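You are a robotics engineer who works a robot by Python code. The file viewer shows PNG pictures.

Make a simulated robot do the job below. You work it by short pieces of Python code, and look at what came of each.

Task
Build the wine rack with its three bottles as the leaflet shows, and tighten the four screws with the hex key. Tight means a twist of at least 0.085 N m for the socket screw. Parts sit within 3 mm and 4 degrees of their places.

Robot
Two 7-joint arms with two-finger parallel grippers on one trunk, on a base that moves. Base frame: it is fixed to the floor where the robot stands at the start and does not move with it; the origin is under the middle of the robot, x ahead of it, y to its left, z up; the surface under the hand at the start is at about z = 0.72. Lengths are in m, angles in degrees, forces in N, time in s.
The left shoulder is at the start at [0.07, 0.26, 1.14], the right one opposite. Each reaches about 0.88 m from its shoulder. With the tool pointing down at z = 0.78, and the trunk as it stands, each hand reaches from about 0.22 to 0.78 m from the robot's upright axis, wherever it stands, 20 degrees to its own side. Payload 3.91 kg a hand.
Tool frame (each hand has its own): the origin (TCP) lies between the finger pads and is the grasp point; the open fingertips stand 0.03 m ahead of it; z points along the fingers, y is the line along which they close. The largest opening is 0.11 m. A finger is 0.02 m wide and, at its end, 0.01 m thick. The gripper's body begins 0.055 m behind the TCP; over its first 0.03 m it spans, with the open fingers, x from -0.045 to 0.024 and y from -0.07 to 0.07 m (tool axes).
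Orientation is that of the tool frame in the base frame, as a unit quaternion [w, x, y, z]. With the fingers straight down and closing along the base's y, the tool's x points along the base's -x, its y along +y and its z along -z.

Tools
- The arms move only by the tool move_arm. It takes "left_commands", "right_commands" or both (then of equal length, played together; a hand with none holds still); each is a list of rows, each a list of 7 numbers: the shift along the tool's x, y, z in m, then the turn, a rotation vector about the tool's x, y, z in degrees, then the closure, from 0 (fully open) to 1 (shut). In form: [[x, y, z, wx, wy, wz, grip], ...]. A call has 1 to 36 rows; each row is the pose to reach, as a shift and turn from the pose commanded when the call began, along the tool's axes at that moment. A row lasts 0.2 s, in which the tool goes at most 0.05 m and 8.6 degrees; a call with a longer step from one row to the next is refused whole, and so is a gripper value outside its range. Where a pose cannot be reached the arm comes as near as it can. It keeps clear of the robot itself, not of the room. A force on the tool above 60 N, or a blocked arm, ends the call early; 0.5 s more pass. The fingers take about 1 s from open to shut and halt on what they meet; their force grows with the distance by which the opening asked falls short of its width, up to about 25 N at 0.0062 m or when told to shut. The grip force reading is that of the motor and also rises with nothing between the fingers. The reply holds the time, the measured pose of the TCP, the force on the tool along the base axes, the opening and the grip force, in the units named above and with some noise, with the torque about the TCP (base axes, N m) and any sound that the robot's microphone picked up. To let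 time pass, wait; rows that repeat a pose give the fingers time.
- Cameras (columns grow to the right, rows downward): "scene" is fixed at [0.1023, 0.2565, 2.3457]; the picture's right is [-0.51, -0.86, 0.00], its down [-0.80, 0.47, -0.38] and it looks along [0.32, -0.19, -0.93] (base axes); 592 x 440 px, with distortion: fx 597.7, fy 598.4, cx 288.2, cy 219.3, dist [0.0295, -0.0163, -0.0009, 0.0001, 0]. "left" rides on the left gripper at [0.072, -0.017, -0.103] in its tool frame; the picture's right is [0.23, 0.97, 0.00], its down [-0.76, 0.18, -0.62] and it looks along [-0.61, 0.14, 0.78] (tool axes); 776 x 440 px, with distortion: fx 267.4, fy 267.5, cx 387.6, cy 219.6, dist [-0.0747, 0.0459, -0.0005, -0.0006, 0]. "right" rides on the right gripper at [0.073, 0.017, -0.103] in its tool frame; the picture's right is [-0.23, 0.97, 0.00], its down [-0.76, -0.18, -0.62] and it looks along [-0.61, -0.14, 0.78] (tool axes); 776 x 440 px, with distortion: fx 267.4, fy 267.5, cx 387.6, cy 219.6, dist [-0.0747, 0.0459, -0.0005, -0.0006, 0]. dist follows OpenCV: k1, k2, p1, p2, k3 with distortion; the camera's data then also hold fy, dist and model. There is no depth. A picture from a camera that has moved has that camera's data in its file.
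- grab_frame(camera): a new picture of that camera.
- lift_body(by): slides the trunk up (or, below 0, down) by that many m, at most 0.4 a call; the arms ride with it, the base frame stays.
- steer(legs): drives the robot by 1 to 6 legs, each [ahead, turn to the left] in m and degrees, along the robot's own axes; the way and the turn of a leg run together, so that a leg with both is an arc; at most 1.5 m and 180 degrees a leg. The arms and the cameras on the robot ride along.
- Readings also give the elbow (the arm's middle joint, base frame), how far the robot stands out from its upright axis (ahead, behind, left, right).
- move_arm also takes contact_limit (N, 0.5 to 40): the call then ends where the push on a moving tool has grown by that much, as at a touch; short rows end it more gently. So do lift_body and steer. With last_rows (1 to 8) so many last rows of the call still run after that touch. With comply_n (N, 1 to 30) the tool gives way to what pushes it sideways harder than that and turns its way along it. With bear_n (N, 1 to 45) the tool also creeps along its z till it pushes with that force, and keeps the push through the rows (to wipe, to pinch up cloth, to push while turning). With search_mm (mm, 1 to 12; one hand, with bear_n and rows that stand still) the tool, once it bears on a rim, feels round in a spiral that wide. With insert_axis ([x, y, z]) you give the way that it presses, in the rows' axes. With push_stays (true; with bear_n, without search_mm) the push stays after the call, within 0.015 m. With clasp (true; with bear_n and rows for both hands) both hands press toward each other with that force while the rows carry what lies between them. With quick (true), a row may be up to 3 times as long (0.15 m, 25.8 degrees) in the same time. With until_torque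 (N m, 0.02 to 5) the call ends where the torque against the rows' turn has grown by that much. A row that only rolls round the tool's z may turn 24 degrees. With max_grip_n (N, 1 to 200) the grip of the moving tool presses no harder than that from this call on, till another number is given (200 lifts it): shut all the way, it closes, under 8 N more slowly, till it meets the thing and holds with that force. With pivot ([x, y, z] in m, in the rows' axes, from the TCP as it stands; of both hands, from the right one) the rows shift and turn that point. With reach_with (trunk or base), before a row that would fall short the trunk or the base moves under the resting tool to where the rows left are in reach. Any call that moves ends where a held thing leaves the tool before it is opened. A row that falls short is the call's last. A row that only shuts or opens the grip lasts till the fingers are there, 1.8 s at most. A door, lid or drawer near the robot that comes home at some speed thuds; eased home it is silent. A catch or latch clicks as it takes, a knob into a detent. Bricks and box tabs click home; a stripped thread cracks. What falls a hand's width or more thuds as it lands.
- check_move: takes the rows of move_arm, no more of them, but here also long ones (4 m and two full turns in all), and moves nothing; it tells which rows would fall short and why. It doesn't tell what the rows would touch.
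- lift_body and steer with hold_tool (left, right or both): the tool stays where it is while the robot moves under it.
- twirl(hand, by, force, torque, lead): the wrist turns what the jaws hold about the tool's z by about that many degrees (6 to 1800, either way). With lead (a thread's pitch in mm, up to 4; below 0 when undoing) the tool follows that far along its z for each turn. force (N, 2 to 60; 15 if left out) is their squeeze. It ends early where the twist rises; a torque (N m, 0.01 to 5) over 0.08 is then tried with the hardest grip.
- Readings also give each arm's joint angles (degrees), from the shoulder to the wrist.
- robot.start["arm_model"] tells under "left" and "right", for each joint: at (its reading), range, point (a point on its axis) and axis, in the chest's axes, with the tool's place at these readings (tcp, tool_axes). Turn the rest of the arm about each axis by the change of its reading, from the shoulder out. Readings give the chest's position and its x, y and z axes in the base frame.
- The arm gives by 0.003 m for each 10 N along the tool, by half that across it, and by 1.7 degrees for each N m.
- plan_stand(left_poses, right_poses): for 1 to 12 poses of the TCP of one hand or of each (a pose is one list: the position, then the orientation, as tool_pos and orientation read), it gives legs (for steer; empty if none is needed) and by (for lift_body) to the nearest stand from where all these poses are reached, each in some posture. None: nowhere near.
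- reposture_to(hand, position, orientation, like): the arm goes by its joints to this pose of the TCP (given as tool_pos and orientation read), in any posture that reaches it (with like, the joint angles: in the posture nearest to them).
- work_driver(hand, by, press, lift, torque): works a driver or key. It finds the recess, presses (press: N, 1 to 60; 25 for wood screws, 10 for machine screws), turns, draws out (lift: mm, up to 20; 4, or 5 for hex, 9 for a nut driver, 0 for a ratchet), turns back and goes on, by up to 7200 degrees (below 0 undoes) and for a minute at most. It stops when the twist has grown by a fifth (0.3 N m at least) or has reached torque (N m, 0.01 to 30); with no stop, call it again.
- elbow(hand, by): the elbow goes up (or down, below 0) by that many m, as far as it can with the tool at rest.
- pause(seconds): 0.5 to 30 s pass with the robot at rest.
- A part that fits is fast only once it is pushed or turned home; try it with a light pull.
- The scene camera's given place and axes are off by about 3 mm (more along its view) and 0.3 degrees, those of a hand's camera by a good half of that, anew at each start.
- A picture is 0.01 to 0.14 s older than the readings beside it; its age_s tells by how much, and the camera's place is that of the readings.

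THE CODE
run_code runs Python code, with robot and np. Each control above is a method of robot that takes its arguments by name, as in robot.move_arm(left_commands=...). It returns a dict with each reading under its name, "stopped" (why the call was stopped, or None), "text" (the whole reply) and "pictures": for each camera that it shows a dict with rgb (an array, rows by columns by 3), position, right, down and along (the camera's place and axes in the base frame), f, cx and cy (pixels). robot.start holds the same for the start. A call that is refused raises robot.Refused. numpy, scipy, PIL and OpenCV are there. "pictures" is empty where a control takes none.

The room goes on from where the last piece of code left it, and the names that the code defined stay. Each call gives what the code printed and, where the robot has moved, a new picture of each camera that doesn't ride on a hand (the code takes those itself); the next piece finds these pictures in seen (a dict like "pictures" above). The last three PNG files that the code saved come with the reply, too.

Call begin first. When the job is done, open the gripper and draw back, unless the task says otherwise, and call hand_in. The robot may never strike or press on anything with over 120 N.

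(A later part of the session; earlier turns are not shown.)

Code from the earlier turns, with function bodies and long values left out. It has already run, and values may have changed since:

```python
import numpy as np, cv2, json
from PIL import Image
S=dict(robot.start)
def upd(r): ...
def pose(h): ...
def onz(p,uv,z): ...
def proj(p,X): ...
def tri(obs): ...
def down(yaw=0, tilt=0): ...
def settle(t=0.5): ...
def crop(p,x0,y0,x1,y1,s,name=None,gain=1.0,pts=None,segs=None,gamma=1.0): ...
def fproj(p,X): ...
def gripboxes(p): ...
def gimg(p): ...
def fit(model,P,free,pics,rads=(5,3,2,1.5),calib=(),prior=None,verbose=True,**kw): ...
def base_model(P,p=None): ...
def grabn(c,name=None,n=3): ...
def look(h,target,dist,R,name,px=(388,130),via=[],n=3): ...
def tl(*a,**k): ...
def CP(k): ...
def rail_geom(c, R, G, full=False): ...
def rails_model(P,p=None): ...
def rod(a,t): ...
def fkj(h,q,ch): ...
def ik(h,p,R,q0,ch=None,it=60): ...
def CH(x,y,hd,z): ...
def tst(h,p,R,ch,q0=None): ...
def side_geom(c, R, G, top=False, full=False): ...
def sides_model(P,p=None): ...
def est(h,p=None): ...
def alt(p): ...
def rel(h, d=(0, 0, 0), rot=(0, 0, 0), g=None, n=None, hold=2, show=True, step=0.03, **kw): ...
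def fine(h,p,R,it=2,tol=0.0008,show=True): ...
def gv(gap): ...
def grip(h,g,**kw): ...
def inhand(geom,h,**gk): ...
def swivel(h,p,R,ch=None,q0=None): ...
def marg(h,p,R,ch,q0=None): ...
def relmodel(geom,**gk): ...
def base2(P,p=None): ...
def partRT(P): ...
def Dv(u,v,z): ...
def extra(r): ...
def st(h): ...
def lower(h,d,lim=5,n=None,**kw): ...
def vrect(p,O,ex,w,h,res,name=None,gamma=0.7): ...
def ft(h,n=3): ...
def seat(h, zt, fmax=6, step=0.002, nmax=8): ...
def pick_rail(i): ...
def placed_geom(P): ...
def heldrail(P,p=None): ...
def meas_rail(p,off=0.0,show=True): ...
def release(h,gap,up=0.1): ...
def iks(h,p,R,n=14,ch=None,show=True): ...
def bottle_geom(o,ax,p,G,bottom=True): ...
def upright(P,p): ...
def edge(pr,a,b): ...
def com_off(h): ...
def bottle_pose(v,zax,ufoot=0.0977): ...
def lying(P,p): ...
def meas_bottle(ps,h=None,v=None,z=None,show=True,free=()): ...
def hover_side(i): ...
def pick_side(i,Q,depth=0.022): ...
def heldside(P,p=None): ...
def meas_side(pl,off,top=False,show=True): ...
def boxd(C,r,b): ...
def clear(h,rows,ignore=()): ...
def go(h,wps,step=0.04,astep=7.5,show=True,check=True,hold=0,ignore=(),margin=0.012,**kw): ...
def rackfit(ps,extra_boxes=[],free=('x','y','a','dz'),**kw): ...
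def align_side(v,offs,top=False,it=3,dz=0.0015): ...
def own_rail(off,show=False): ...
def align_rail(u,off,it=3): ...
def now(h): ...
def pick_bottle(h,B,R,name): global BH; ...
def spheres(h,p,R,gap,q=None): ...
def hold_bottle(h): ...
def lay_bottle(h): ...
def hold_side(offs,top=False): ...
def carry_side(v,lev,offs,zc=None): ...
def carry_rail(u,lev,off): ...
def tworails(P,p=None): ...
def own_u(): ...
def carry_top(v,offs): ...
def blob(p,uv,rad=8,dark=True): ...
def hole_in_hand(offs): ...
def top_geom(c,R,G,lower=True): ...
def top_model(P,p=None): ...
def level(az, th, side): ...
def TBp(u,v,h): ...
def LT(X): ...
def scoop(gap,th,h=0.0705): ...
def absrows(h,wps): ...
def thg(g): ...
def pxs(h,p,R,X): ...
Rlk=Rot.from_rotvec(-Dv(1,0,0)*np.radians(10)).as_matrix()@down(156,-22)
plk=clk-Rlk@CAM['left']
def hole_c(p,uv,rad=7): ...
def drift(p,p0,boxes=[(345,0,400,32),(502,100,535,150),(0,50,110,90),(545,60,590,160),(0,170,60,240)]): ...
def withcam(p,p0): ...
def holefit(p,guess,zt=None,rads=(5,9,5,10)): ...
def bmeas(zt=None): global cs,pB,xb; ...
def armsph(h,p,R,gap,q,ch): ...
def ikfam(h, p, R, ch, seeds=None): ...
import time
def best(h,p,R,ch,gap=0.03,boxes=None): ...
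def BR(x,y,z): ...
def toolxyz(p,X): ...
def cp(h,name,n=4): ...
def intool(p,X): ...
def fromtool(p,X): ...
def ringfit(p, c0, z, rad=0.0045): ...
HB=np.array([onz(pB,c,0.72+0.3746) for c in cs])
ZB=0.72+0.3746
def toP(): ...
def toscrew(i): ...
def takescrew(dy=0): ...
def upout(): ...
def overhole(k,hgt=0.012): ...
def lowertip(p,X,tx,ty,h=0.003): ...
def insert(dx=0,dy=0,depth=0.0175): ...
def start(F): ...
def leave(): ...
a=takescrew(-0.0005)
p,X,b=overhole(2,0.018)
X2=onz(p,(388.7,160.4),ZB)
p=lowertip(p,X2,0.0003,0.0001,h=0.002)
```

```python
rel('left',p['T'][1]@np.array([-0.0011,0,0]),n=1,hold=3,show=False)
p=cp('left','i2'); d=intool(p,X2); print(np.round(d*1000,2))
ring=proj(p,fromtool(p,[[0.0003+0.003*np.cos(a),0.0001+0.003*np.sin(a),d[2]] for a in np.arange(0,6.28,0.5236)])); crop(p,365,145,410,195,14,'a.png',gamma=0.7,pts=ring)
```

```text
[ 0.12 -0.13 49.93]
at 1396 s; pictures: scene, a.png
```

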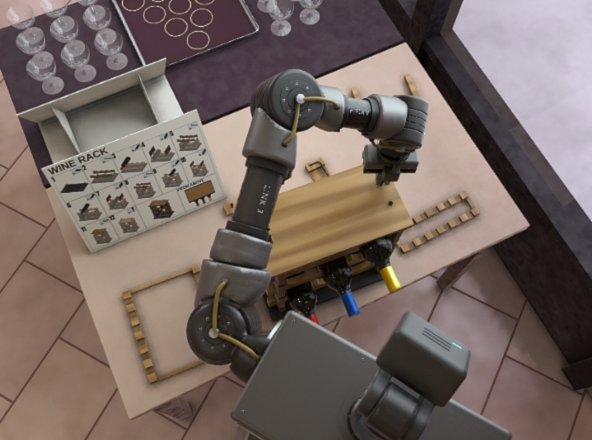

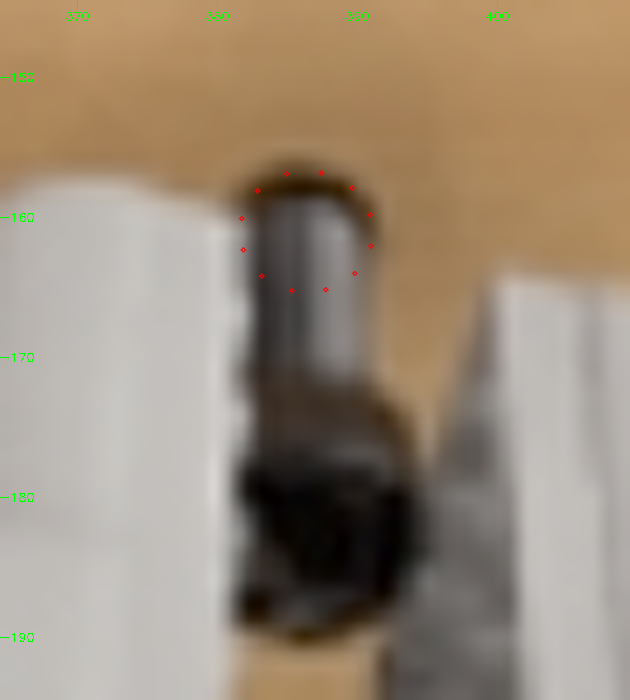

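```python
F=insert(); h=est('left')[0][2]-ZB
if 0.032<h<0.0358 and F[2]<1: start(F)
```

```text
left p [ 0.5008 -0.23    1.1289] z [-0.002  0.007 -1.   ] x [ 0.867 -0.499 -0.005] F [0.4, -0.1, -1.1] T [-0.01, -0.02, 0.0] gap 0.0088 gf 17.4 q [ 108   17 -124   90  -62   18   12] STOP: stopped in row 19 (left hand): the force on the tool changed by as much as was asked; the commanded pose now lies on the row's lin
tcp [  25.9 -145.5  408.7] F [ 0.1 -0.  -2.3] T [-0.01  0.01  0.  ]
tcp over board 34.5
tcp [  26.2 -146.5  408.7] F [ 0.3  0.1 -0.1] T [-0.04  0.   -0.02]
None fingers rolled: 360.0; strokes: 4
tcp [  26.  -146.1  408.2] F [-0.1  0.3 -0.3] T [-0.   -0.05  0.01]
over board 33.6
None fingers rolled: 720.0; strokes: 6
tcp [  26.1 -146.2  406.8] F [-0.1 -0.1  0.3] T [-0.    0.01  0.01]
over board 32.2
at 1475 s; pictures: scene, a.png
```

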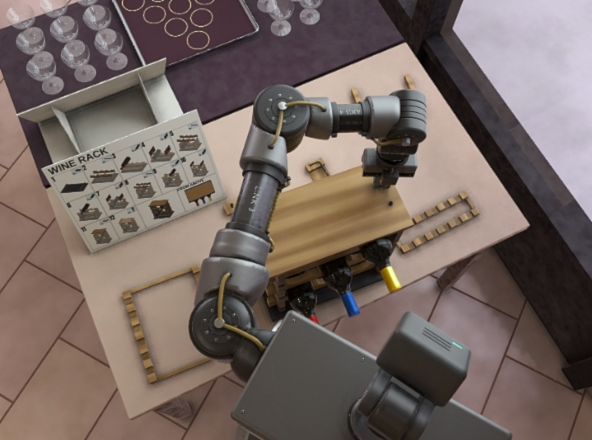

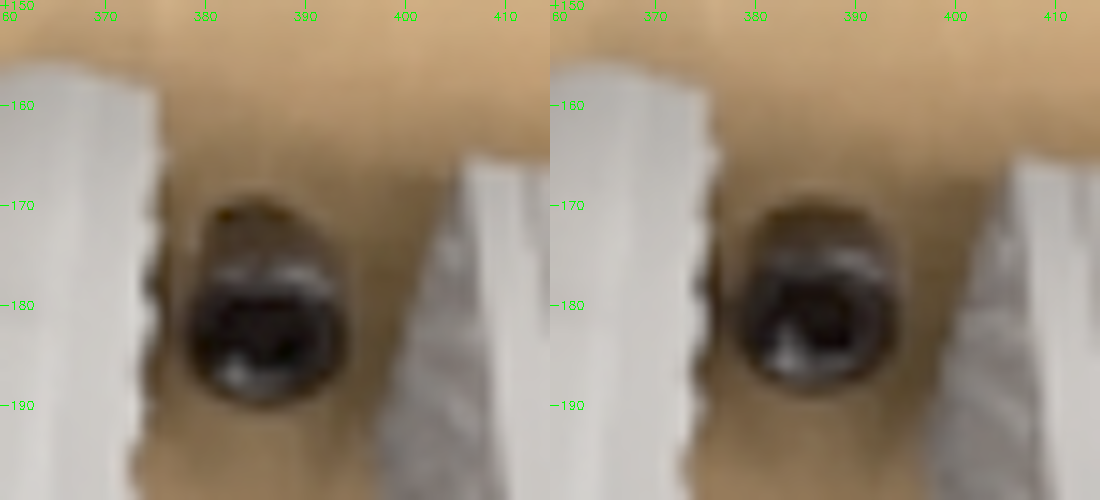

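```python
leave(); r=upd(robot.lift_body(by=float(1.245-S['chest position'][2]))); settle(); toscrew(3)
```

```text
left p [ 0.5019 -0.2296  1.202 ] z [-0.006  0.01  -1.   ] x [ 0.855 -0.518 -0.01 ] F [-0.4, 0.8, -0.1] T [0.0, -0.01, -0.02] gap 0.0259 gf 0.2 q [ 111   19 -112   89  -75   21    7] 
left p [ 0.666  -0.024   1.3276] z [ 0.001 -0.003 -1.   ] x [ 0.5   -0.866  0.003] F [-0.4, -0.2, -0.4] T [0.02, -0.01, 0.0] gap 0.0259 gf 0.1 q [ 145   46 -138  104  -79   33  -45] 
fine left left over [-0.2  0.5  0.8] [0.25 0.07 0.06]
{'rack': 0.08, 'leaflet': 0.042, 'table': 0.036, 'top': 0.072}
[385.8 172.6] [-1.01  0.15 37.21]
[386.5 181.4] [ 0.31  0.34 24.81]
at 1491 s; pictures: scene, a.png
```

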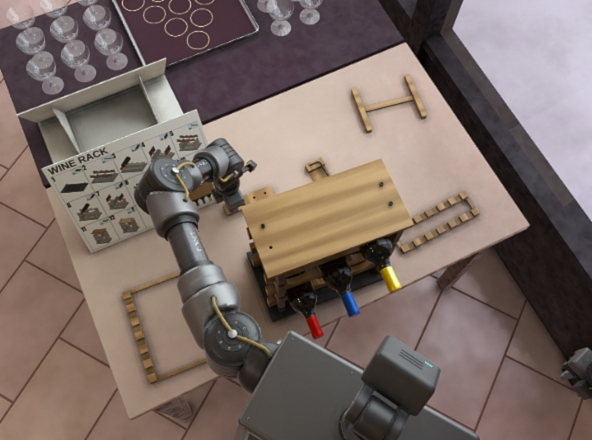

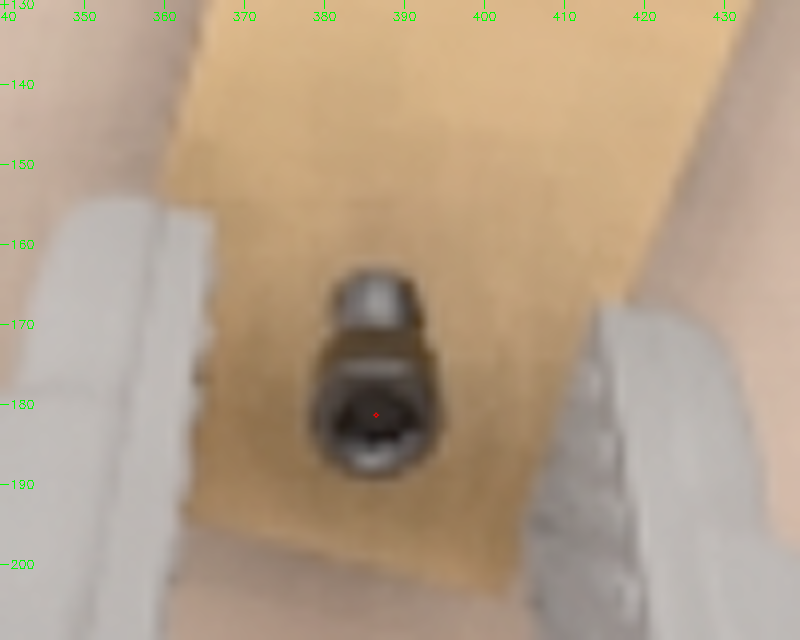

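```python
a=takescrew(0); upout()
r=upd(robot.steer(legs=[[-0.15,0]])); settle(); print(r['stopped'],S['robot x, y, heading'])
p,X,b=overhole(1,0.018); Image.fromarray(np.hstack([a,b])).save('b.png')
p=lowertip(p,X,0.0003,0.0004)
```

```text
left p [0.7773 0.0463 0.7752] z [-0.003  0.    -1.   ] x [-0.037 -0.999  0.   ] F [-0.3, 0.3, 0.1] T [0.02, 0.04, -0.01] gap 0.0086 gf 14.1 q [  81   58 -124   75  -49    6 -102] 
None [-0.014, 0.3019, -59.9]
left p [0.4974 0.0622 1.1587] z [ 0.001 -0.002 -1.   ] x [ 0.866 -0.5    0.002] F [-0.1, 0.3, -0.1] T [0.01, 0.01, -0.01] gap 0.0086 gf 14.8 q [ 119   43 -127  119  -66   10   11] 
fine left left over [-1.5 -0.5  0. ] [0.15 0.08 0.  ]
[387.5 152.6] [0.4986 0.0651 1.0946] [-0.94  1.05 65.77]
hole in tool [ 0.34 -0.12 51.53]
at 1509 s; pictures: scene, b.png, a.png
```

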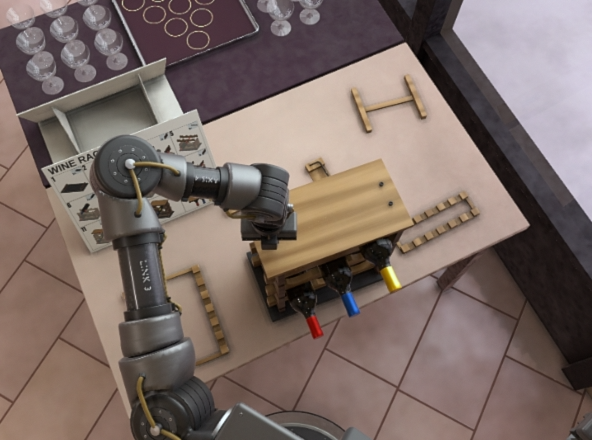

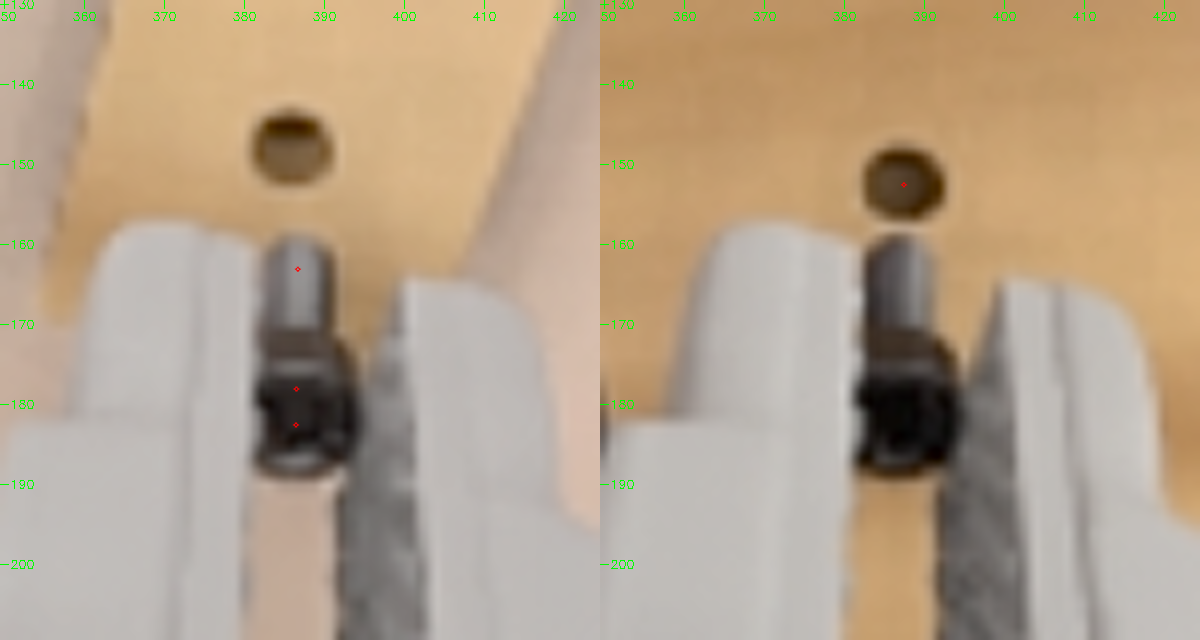

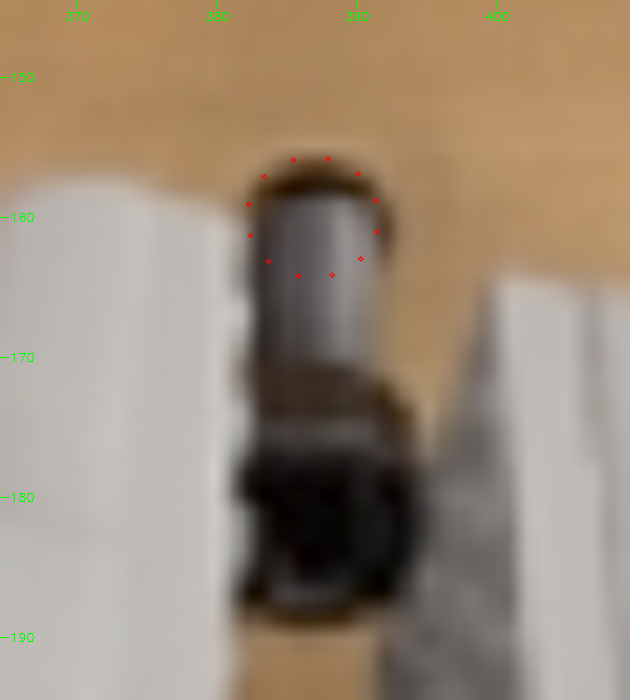

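```python
F=insert(depth=0.018); h=est('left')[0][2]-ZB
if 0.032<h<0.0368 and F[2]<1: start(F)
```

```text
left p [0.4976 0.0669 1.1309] z [ 0.001 -0.002 -1.   ] x [ 0.866 -0.5    0.002] F [0.2, 0.4, 0.0] T [0.04, 0.0, 0.04] gap 0.0086 gf 15.3 q [ 113   45 -124  119  -67    6   10] STOP: stopped in row 19 (left hand): the force on the tool changed by as much as was asked; the commanded pose now lies on the row's lin
tcp [-25.7 147.4 410.7] F [-0.3 -0.5  0.2] T [-0.02  0.03 -0.02]
tcp over board 36.1
tcp [-26.  147.2 410.3] F [ 0.3 -0.2  0.4] T [0.04 0.01 0.  ]
None fingers rolled: 360.0; strokes: 4
tcp [-26.7 145.2 409. ] F [ 0.1  0.2 -0. ] T [-0.    0.01  0.02]
over board 34.4
None fingers rolled: 720.0; strokes: 6
tcp [-25.4 144.3 407.8] F [-0.   0.2  0. ] T [ 0.05 -0.02 -0.03]
over board 33.2
at 1585 s; pictures: scene, a.png
```

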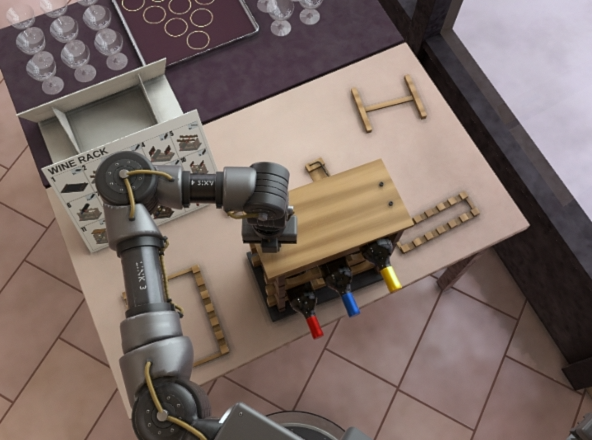

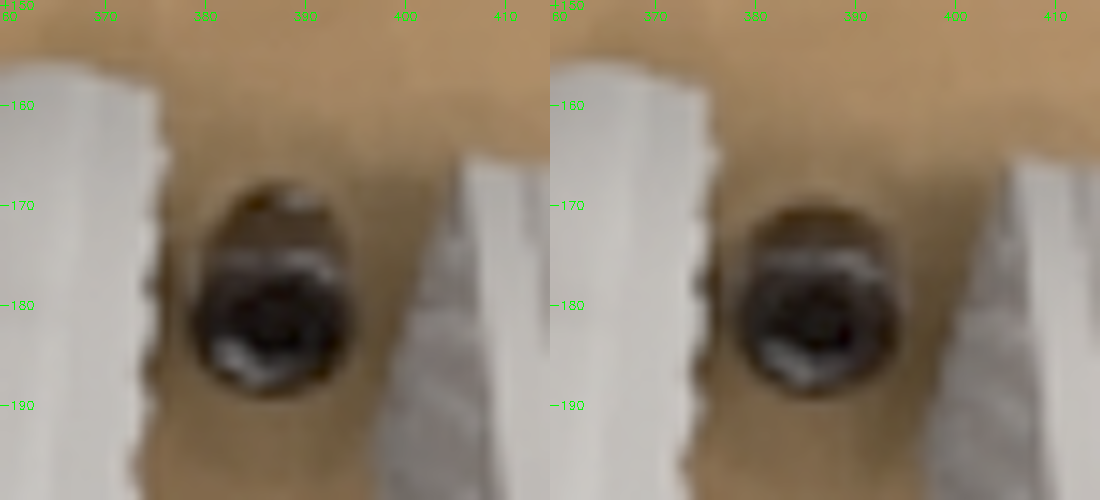

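```python
r=rel('left',(0,0,0.015),n=3,hold=0,contact_limit=3,show=False); r=rel('left',(0,0,0.07),g=1.0)
r=go('left',[(plk+[0,0.02,0.02],Rlk)],hold=2); p=cp('left','ov1'); crop(p,0,0,776,300,2,'a.png',gamma=0.8,pts=proj(p,HB+[0,0,0.0068]))
K1,K3,KS=CP('key1'),CP('key3'),CP('side1')
o1={'tip':(462.8,90.5),'short':(349.2,96.8),'c_fl':(350.2,43.5),'c_nl':(334.5,105.3),'c_nr':(364.3,113)}
o3={'tip':(465,135.6),'short':(348.3,145),'c_fl':(348.7,91.3),'c_nl':(333.3,153.8),'c_nr':(364.5,161.5)}
for k in o1: X,e=tri([(K1,o1[k]),(K3,o3[k])]); print(k,np.round(X,4),np.round(e,4))
crop(KS,530,0,630,40,10,'b.png',gamma=0.9)
```

```text
left p [0.4963 0.0666 1.2134] z [-0.011 -0.001 -1.   ] x [ 0.856 -0.516 -0.009] F [0.1, -0.2, -1.3] T [0.0, 0.0, -0.01] gap 0.0 gf 19.1 q [ 119   47 -114  119  -78   16    9] 
left p [ 0.4659 -0.0582  1.2167] z [ 0.318 -0.303 -0.898] x [ 0.859 -0.307  0.408] F [0.1, -0.2, -0.1] T [0.0, 0.03, -0.01] gap 0.0 gf 18.5 q [ 118   28 -116  117  -74   -9   34] 
tip [ 0.6821 -0.2496  0.7374] [0.0004 0.0004]
short [ 0.7764 -0.2184  0.7404] [0.0005 0.0005]
c_fl [ 0.7842 -0.2639  0.7382] [0.0006 0.0006]
c_nl [ 0.7866 -0.2095  0.7388] [0.0004 0.0004]
c_nr [ 0.762  -0.2075  0.7418] [0.0005 0.0005]
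at 1589 s; pictures: scene, a.png, b.png
```

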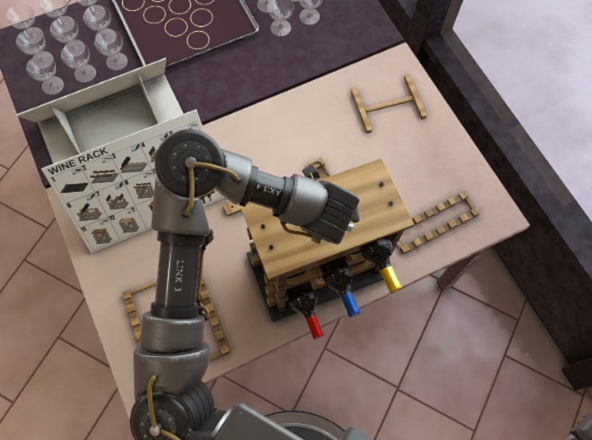

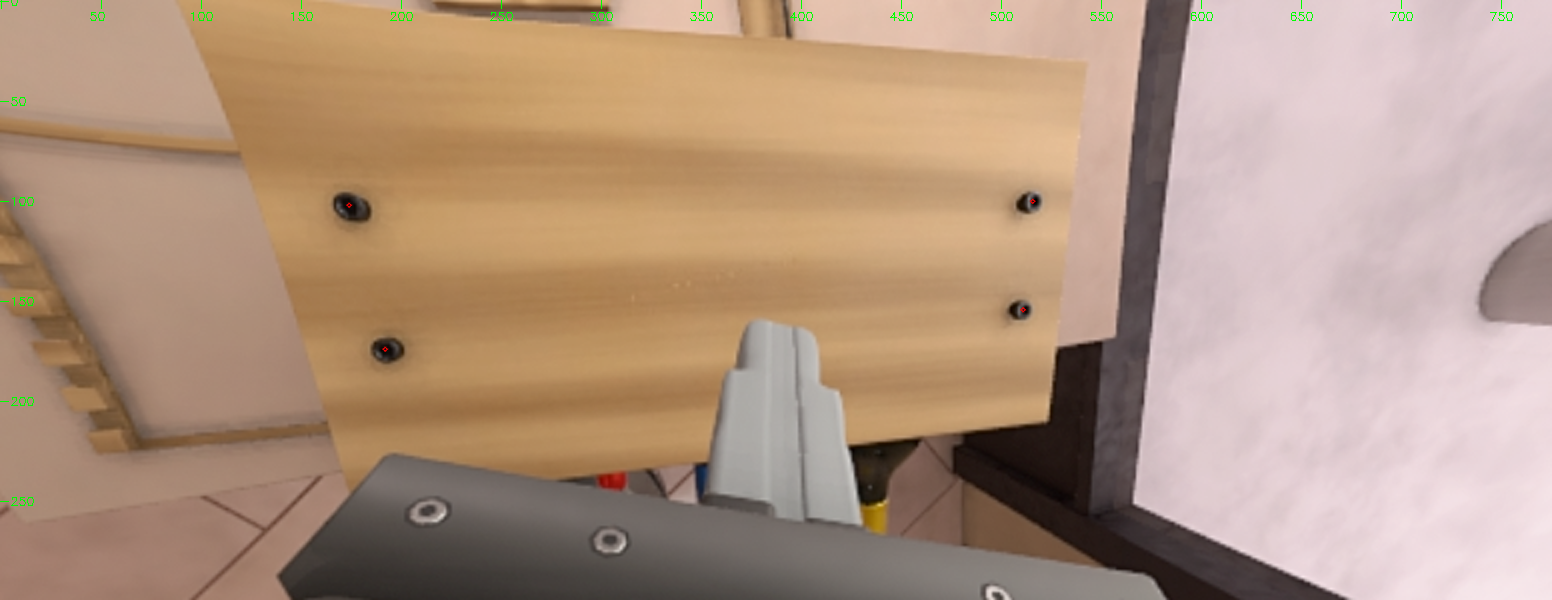

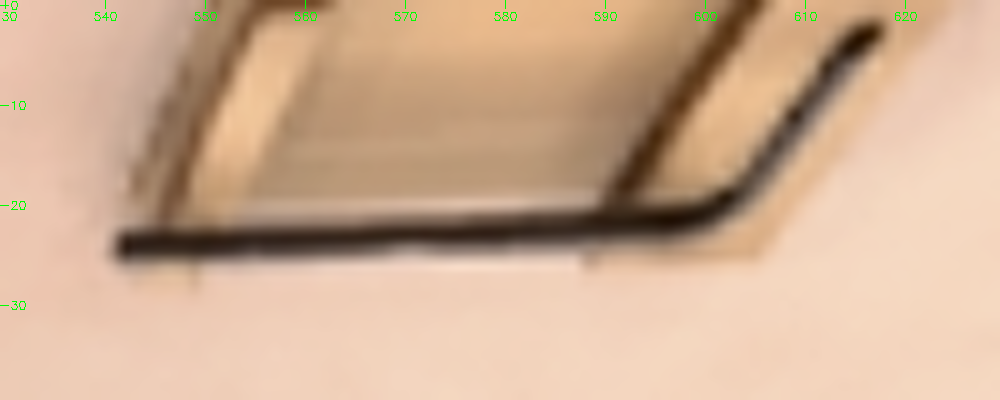

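```python
s=grabn('scene'); print('leg foot',onz(s,(440,287),0.0),onz(s,(178,421),0.0))
kg=np.array([0.715,-0.251,0.768])
t0=time.time()
for bx,by,hd_ in [(0.04,y,h) for y in (0.0,-0.1,-0.2,-0.3) for h in (25,45,60)]:
    bb=None
    for cz in (1.15,1.25):
        b=best('right',kg,down(180),CH(bx,by,hd_,cz))
        if b and (bb is None or b[0]>bb[0][0]): bb=(b,cz)
    print((bx,by,hd_),bb)
```

```text
leg foot [ 0.3592 -0.6071  0.    ] [0.4365 0.5348 0.    ]
(0.04, 0.0, 25) ((0.002, [69, 52, -102, 67, -59, -1, -49], 25, 0.002), 1.25)
(0.04, 0.0, 45) ((0.015, [54, 82, -99, 84, -45, 0, -43], 39, 0.015), 1.25)
(0.04, 0.0, 60) ((0.039, [13, 95, -90, 88, -13, 7, -32], 52, 0.039), 1.25)
(0.04, -0.1, 25) ((0.038, [86, 46, -109, 80, -68, 1, -31], 16, 0.038), 1.15)
(0.04, -0.1, 45) ((0.045, [61, 73, -99, 86, -53, -6, -33], 31, 0.045), 1.25)
(0.04, -0.1, 60) ((0.048, [21, 91, -79, 93, -32, -2, -29], 51, 0.048), 1.25)
(0.04, -0.2, 25) ((0.048, [87, 33, -111, 74, -67, 4, -23], 17, 0.048), 1.15)
(0.04, -0.2, 45) ((0.062, [66, 62, -100, 84, -58, -8, -24], 26, 0.062), 1.25)
(0.04, -0.2, 60) ((0.067, [54, 83, -99, 94, -45, -7, -22], 39, 0.067), 1.25)
(0.04, -0.3, 25) ((0.045, [87, 18, -113, 59, -68, 9, -21], 16, 0.045), 1.15)
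(0.04, -0.3, 45) ((0.067, [70, 48, -102, 75, -61, -6, -19], 23, 0.067), 1.25)
(0.04, -0.3, 60) ((0.076, [61, 71, -98, 89, -54, -8, -15], 30, 0.076), 1.25)
at 1589 s; pictures: none, as the robot has not moved
```

```python
hd=S['robot x, y, heading'][2]
r=go('left',[(BR(0.45,0.3,1.3),down(180+hd),gv(0.03))],hold=1); print(S['stands out'],S['left_elbow'],S['right_elbow'],pose('right')[0])
def drive_to(x1,y1,back=False):
    x,y,hd=S['robot x, y, heading']; a=np.degrees(np.arctan2(y1-y,x1-x))+(180 if back else 0); da=(a-hd+180)%360-180; d=np.hypot(x1-x,y1-y)
    r=upd(robot.steer(legs=[[0,float(da)],[float(-d if back else d),0]])); extra(r); settle(); print(r['stopped'],S['robot x, y, heading']); assert r['stopped'] is None
def turn_to(a):
    r=upd(robot.steer(legs=[[0,float(a-S['robot x, y, heading'][2])]])); extra(r); settle(); print(r['stopped'],S['robot x, y, heading']); assert r['stopped'] is None
assert pose('right')[0][2]>1.19
drive_to(0.06,-0.06)
print('table corner in side1',onz(KS,(165,107),0.72),onz(KS,(175,117),0.76))
```

```text
left p [0.4731 0.0636 1.2975] z [ 0.    -0.007 -1.   ] x [ 0.5   -0.866  0.006] F [-0.4, -0.4, 0.1] T [-0.01, -0.04, 0.02] gap 0.0301 gf 0.0 q [ 136   41 -122  120  -74   29  -16] 
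[0.55, 0.284, 0.568, 0.646] [0.5548, 0.2957, 1.5962] [-0.3859, -0.1962, 1.5174] [-0.1497 -0.2136  1.203 ]
None [0.0559, -0.0547, -79.0]
table corner in side1 [-1.1176 -0.749   0.72  ] [-1.0802 -0.784   0.76  ]
at 1595 s; pictures: scene
```

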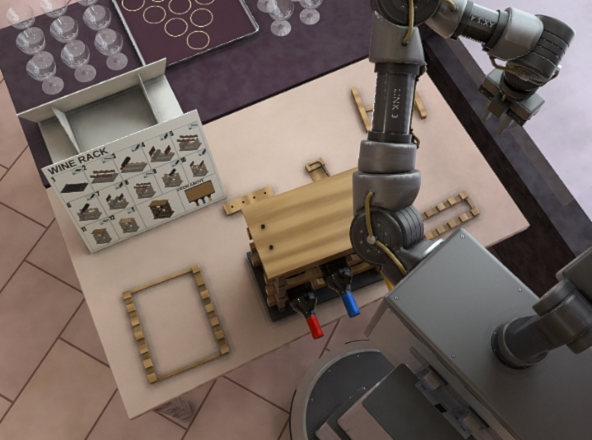

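```python
turn_to(75); r=upd(robot.steer(legs=[[-0.12,0]])); print(r['stopped']); turn_to(50); st('right'); print(now('right'),now('left'),S['chest position'])
hd=S['robot x, y, heading'][2]
r=go('right',[(BR(0.45,-0.44,1.33),down(150+hd))],hold=0); print(S['right_elbow'])
r=upd(robot.lift_body(by=float(1.245-S['chest position'][2]))); settle(); st('right'); print(now('right'),now('left'),S['chest position'])
```

```text
None [0.0613, -0.0538, 76.0]
None
None [0.0287, -0.173, 50.6]
right p [ 0.5653 -0.1203  1.2026] z [-0.002  0.001 -1.   ] x [ 0.865  0.502 -0.001] F [0.0, 0.8, 0.0] T [0.0, 0.03, 0.0] gap 0.0345 gf 0.0 q [ 130   59 -127  135  -75   13    1] 
{'rack': 0.094, 'top': 0.076} {} [0.032, -0.1704, 1.3909]
right p [ 0.6557 -0.1035  1.3307] z [-0.     0.002 -1.   ] x [0.936 0.352 0.   ] F [-0.4, 0.8, -0.2] T [0.0, 0.03, 0.01] gap 0.0345 gf 0.2 q [ 148   50 -138  108  -82   32  -16] 
[0.5909, -0.3375, 1.595]
right p [ 0.6533 -0.1038  1.1839] z [ 0.002  0.    -1.   ] x [0.936 0.352 0.002] F [0.3, 0.3, 0.1] T [0.0, 0.01, 0.03] gap 0.0345 gf 0.0 q [ 148   50 -138  108  -82   32  -15] 
{'top': 0.075} {} [0.0315, -0.1704, 1.2445]
at 1611 s; pictures: scene
```

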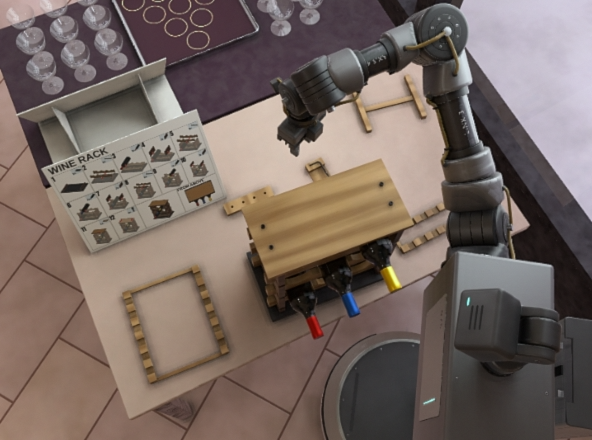

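```python
Rk=down(177.8)
r=go('right',[(np.array([0.73,-0.2,1.17]),Rk,gv(0.03)),(np.array([0.74,-0.25,0.95]),Rk)],hold=0,margin=0.03); print(S['right_elbow'],now('right'))
r=go('right',[(np.array([0.77,-0.25,0.83]),Rk)],hold=2,margin=0.02); pk1=cp('right','k4'); print(now('right'))
r=go('right',[(np.array([0.715,-0.251,0.80]),Rk)],hold=2,margin=0.02); pk2=cp('right','k5'); print(now('right'))
crop(pk1,320,60,460,240,5,'a.png',gamma=0.7); crop(pk2,320,20,460,220,5,'b.png',gamma=0.7)
```

```text
Traceback (most recent call last):
  File "code186", line 2, in <module>
    r=go('right',[(np.array([0.73,-0.2,1.17]),Rk,gv(0.03)),(np.array([0.74,-0.25,0.95]),Rk)],hold=0,margin=0.03); print(S['right_elbow'],now('right'))
  File "code75", line 36, in go
    if 'every row is in reach' not in c['text']: raise RuntimeError(c['text'])
                                                 ^^^^^^^^^^^^^^^^^^^^^^^^^^^^^
RuntimeError: right hand would fall short: row 3, 4, 5, 6 (row 3: joint 3, 5 at its end (1 is at the shoulder); short by 0.027 m and 5.0 degrees; another posture of the arm reaches the last pose; with reach_with the robot looks for a place from which the rows are in reach)
at 1611 s; pictures: scene
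```

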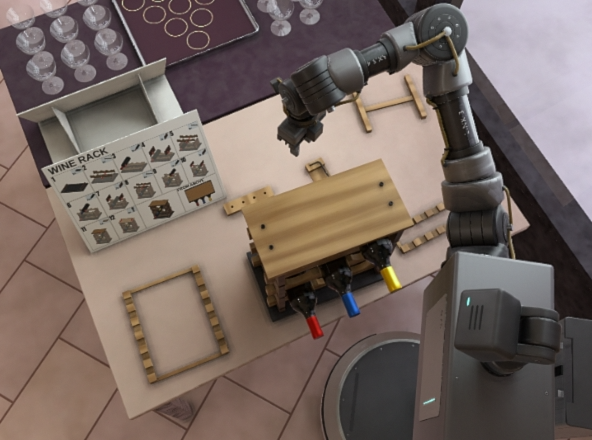

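```python
r=go('right',[(np.array([0.72,-0.1,1.15]),down(195),gv(0.03)),(np.array([0.745,-0.13,1.03]),down(190)),(np.array([0.745,-0.25,0.93]),Rk)],hold=0,margin=0.03); print(S['right_elbow'],now('right'))
r=go('right',[(np.array([0.77,-0.25,0.83]),Rk)],hold=2,margin=0.02); pk1=cp('right','k4'); print(now('right'))
r=go('right',[(np.array([0.715,-0.251,0.80]),Rk)],hold=2,margin=0.02); pk2=cp('right','k5'); print(now('right'))
crop(pk1,320,60,460,240,5,'a.png',gamma=0.7); crop(pk2,300,20,460,220,5,'b.png',gamma=0.7)
```

```text
right p [ 0.745  -0.2495  0.9272] z [-0.002  0.004 -1.   ] x [ 0.999 -0.04  -0.002] F [-0.4, 0.0, 1.5] T [0.0, -0.02, -0.01] gap 0.0302 gf 0.1 q [ 116   78 -132   96  -72    4  -21] 
[0.6239, -0.4376, 1.2646] {}
right p [ 0.7705 -0.251   0.8309] z [ 0.002 -0.002 -1.   ] x [ 0.999 -0.04   0.002] F [0.9, 0.2, 0.5] T [-0.01, 0.0, 0.03] gap 0.0302 gf 0.1 q [  94   72 -129   83  -56    5  -25] 
{'table': 0.079, 'top': 0.091}
right p [ 0.7142 -0.251   0.8007] z [ 0.004 -0.002 -1.   ] x [ 0.999 -0.04   0.004] F [0.0, -0.2, 0.1] T [-0.02, -0.01, 0.0] gap 0.0302 gf 0.1 q [  86   75 -122   95  -54   -4  -19] 
{'rack': 0.074, 'table': 0.049, 'top': 0.069}
at 1617 s; pictures: scene, a.png, b.png
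```

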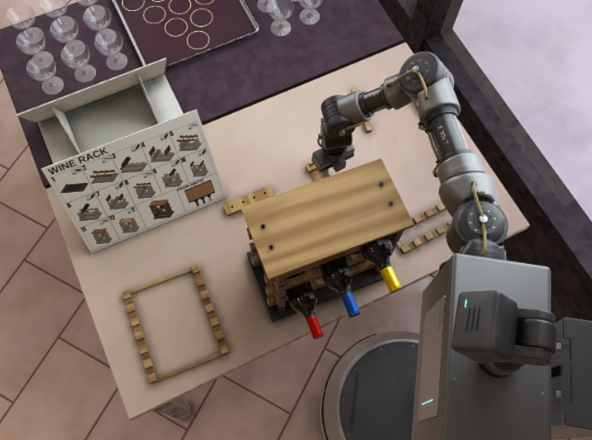

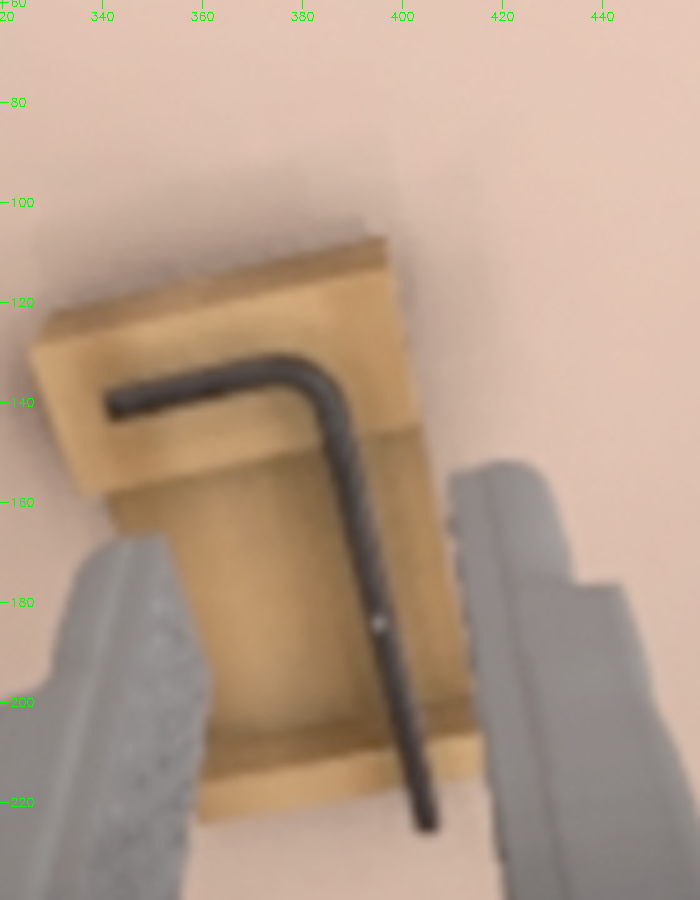

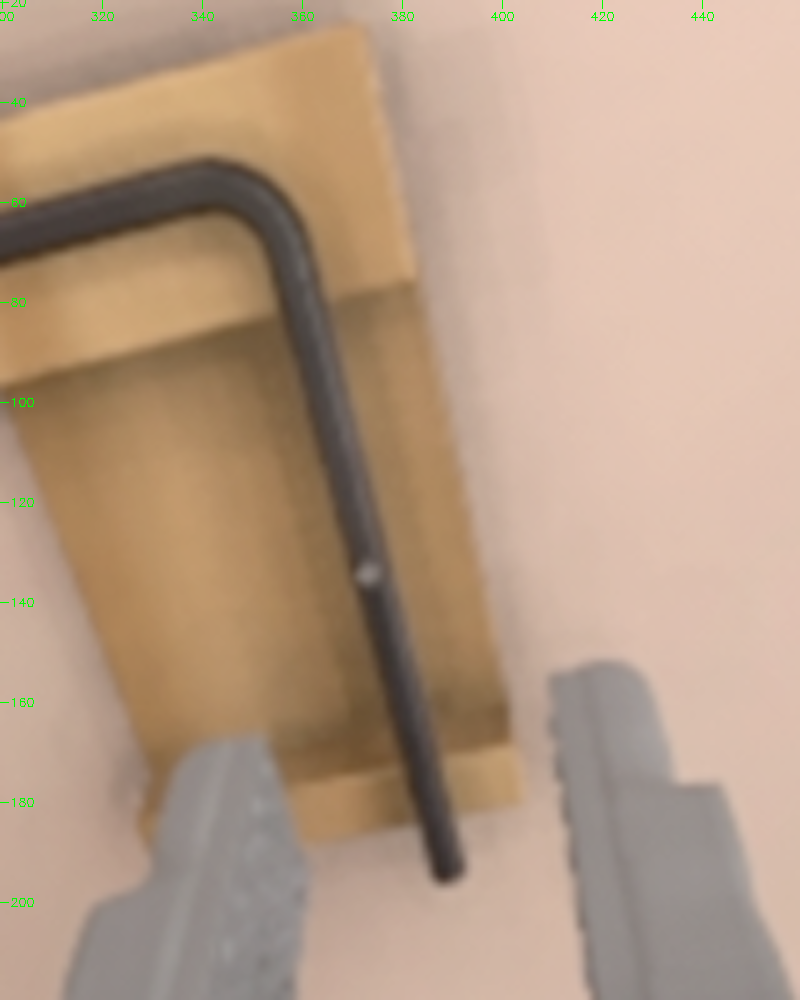

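```python
oa={'tip':(404.8,225),'mark':(395.2,184),'c1':(397,113.3),'c2':(403.5,144.7),'bend':(383.5,135.5)}
ob={'tip':(389,195),'mark':(373.2,134),'c1':(372.2,24.5),'c2':(382.4,75.6),'bend':(351.5,59.5)}
KP={}
for k in oa: X,e=tri([(pk1,oa[k]),(pk2,ob[k])]); KP[k]=X; print(k,np.round(X,4),np.round(e,4))
print('mark w/ left',tri([(K1,(411.2,72.8)),(K3,(412,119.3)),(pk1,oa['mark']),(pk2,ob['mark'])]))
zk=0.7412
for nm,p_,pts in (('a',pk1,[(404.8,225),(388.2,150),(341,140.7),(372,133.5)]),('b',pk2,[(389,195),(360,80),(300,67.2),(335,57.3)])):
    print(nm,np.round([onz(p_,u,zk) for u in pts],4).tolist())
print('near support edge',onz(pk2,(402,168.3),0.739),onz(pk2,(404,179.5),0.739),'far',onz(pk2,(382.4,75.6),0.739))
print('dia',np.linalg.norm(onz(pk2,(361.3,100.7),zk)-onz(pk2,(369,99),zk)))
```

```text
tip [ 0.6832 -0.2459  0.7411] [0.0002 0.0002]
mark [ 0.7312 -0.2487  0.7448] [0.0002 0.0002]
c1 [ 0.7844 -0.2641  0.7384] [0. 0.]
c2 [ 0.7602 -0.2629  0.7392] [0.0002 0.0002]
bend [ 0.7729 -0.25    0.7437] [0.0007 0.0007]
mark w/ left (array([ 0.7309, -0.2487,  0.7445]), [0.0006456380308633669, 0.000351630448442946, 0.00017994938005875944, 0.0002907023979136047])
a [[0.6834, -0.2461, 0.7412], [0.76, -0.2508, 0.7412], [0.7769, -0.2184, 0.7412], [0.7758, -0.2426, 0.7412]]
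b [[0.6832, -0.2457, 0.7412], [0.7617, -0.25, 0.7412], [0.7767, -0.2205, 0.7412], [0.7759, -0.2407, 0.7412]]
near support edge [ 0.7006 -0.2597  0.739 ] [ 0.6916 -0.259   0.739 ] far [ 0.7602 -0.2626  0.739 ]
dia 0.004626317941503403
at 1617 s; pictures: none, as the robot has not moved
```

```python
ktip=np.array([0.6833,-0.2459,0.7414]); kdir=np.array([np.cos(np.radians(-3.3)),np.sin(np.radians(-3.3)),0]); kbend=ktip+0.0924*kdir
Rk=down(176.7); kgrip=kbend-0.061*kdir
r=go('right',[(kgrip+[0,0,0.04],Rk,gv(0.02))],hold=2,show=False); fine('right',kgrip+[0,0,0.04],Rk,it=1)
r=rel('right',(0,0,-0.0145),n=4,hold=2,contact_limit=3)
p=cp('right','k6'); pts=proj(p,[ktip,kgrip,kbend]); ax=proj(p,fromtool(p,[[x,0,intool(p,kgrip)[2]] for x in (-0.03,-0.01,0.01,0.03,0.05)]))
print(np.round(intool(p,[ktip,kgrip,kbend])*1000,1))
crop(p,300,20,460,240,5,'a.png',gamma=0.7,pts=ax)
```

```text
fine right left over [-0.1 -0.5 -0.6] [ 0.24  0.03 -0.03]
right p [ 0.7152 -0.247   0.7673] z [ 0.002 -0.006 -1.   ] x [ 0.998 -0.056  0.002] F [0.5, -0.1, 0.4] T [0.02, 0.01, 0.0] gap 0.0202 gf 0.0 q [  80   72 -123   90  -48   -4  -18] 
[[-32.8  -0.3  26.7]
 [ -1.4  -0.3  26.8]
 [ 59.6  -0.3  26.9]]
at 1621 s; pictures: scene, a.png
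```

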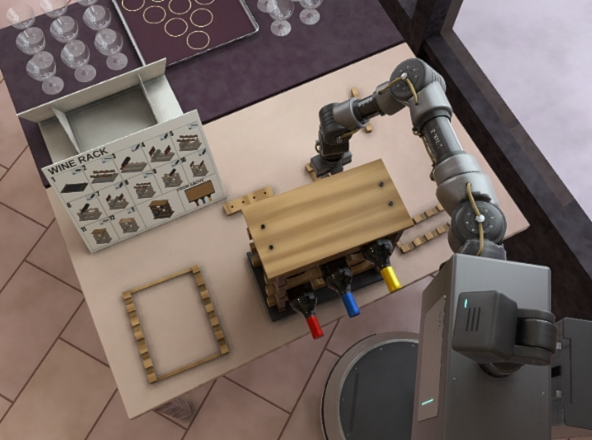

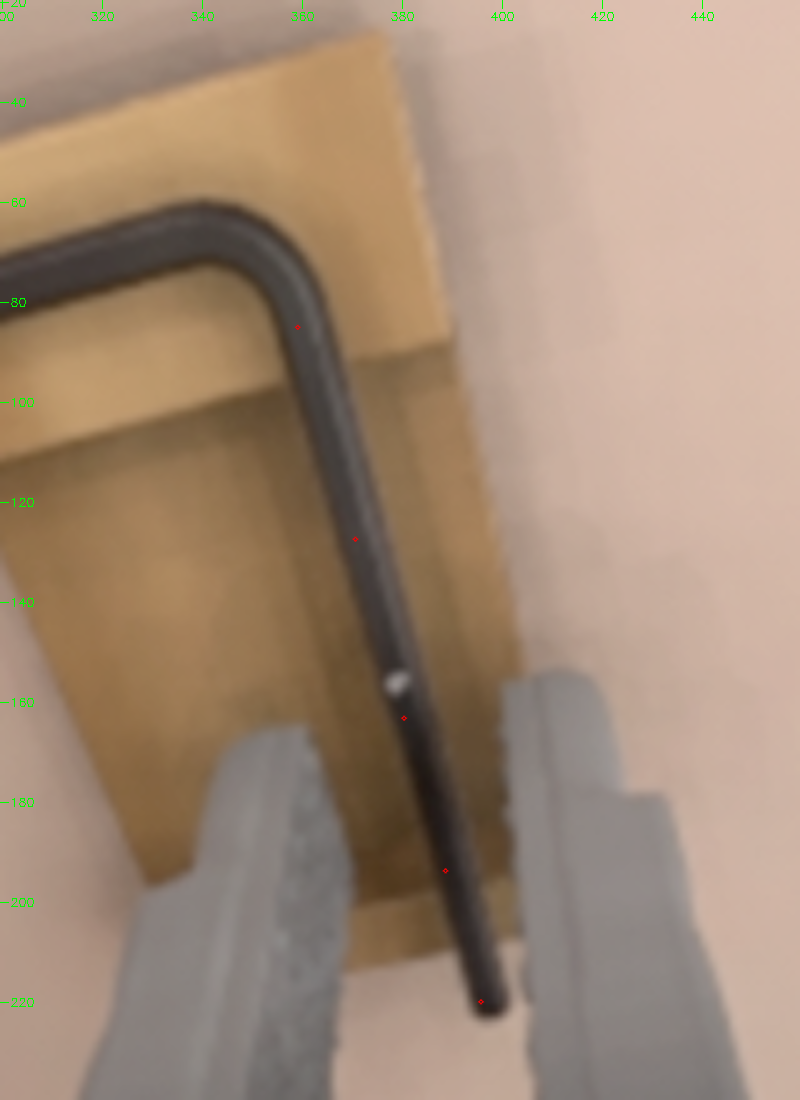

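```python
rel('right',p['T'][1]@np.array([0,0.0007,0.001]),n=1,hold=2,show=False)
upd(robot.move_arm(right_commands=[[0,0,0,0,0,0,gv(g)] for g in (0.015,0.011,0.007,0.007)])); grip('right',1.0,max_grip_n=200); settle(); print(S['right_mean force'])
pg=cp('right','k7'); KEYPOSE=pg['T']; print(np.round(KEYPOSE[0],4))
r=rel('right',(0,0,0.03),n=8,hold=2,contact_limit=4)
p=cp('right','k8'); a=crop(pg,250,30,440,240,4,gamma=0.7); b=crop(p,250,30,440,240,4,gamma=0.7); Image.fromarray(np.hstack([a,b])).save('a.png')
```

```text
right p [ 0.715  -0.248   0.7667] z [ 0.002 -0.004 -1.   ] x [ 0.998 -0.056  0.002] F [-1.1, -0.5, 0.2] T [0.0, 0.01, 0.05] gap 0.0045 gf 25.0 q [  80   72 -123   90  -48   -3  -18] 
[0.05, 0.02, 0.54]
[ 0.7155 -0.2481  0.7665]
right p [ 0.7138 -0.2483  0.7972] z [ 0.002 -0.004 -1.   ] x [ 0.998 -0.056  0.002] F [-0.4, -0.1, -0.6] T [-0.04, 0.01, 0.01] gap 0.0045 gf 25.1 q [  84   75 -121   94  -54   -4  -18]
at 1628 s; pictures: scene, a.png
```

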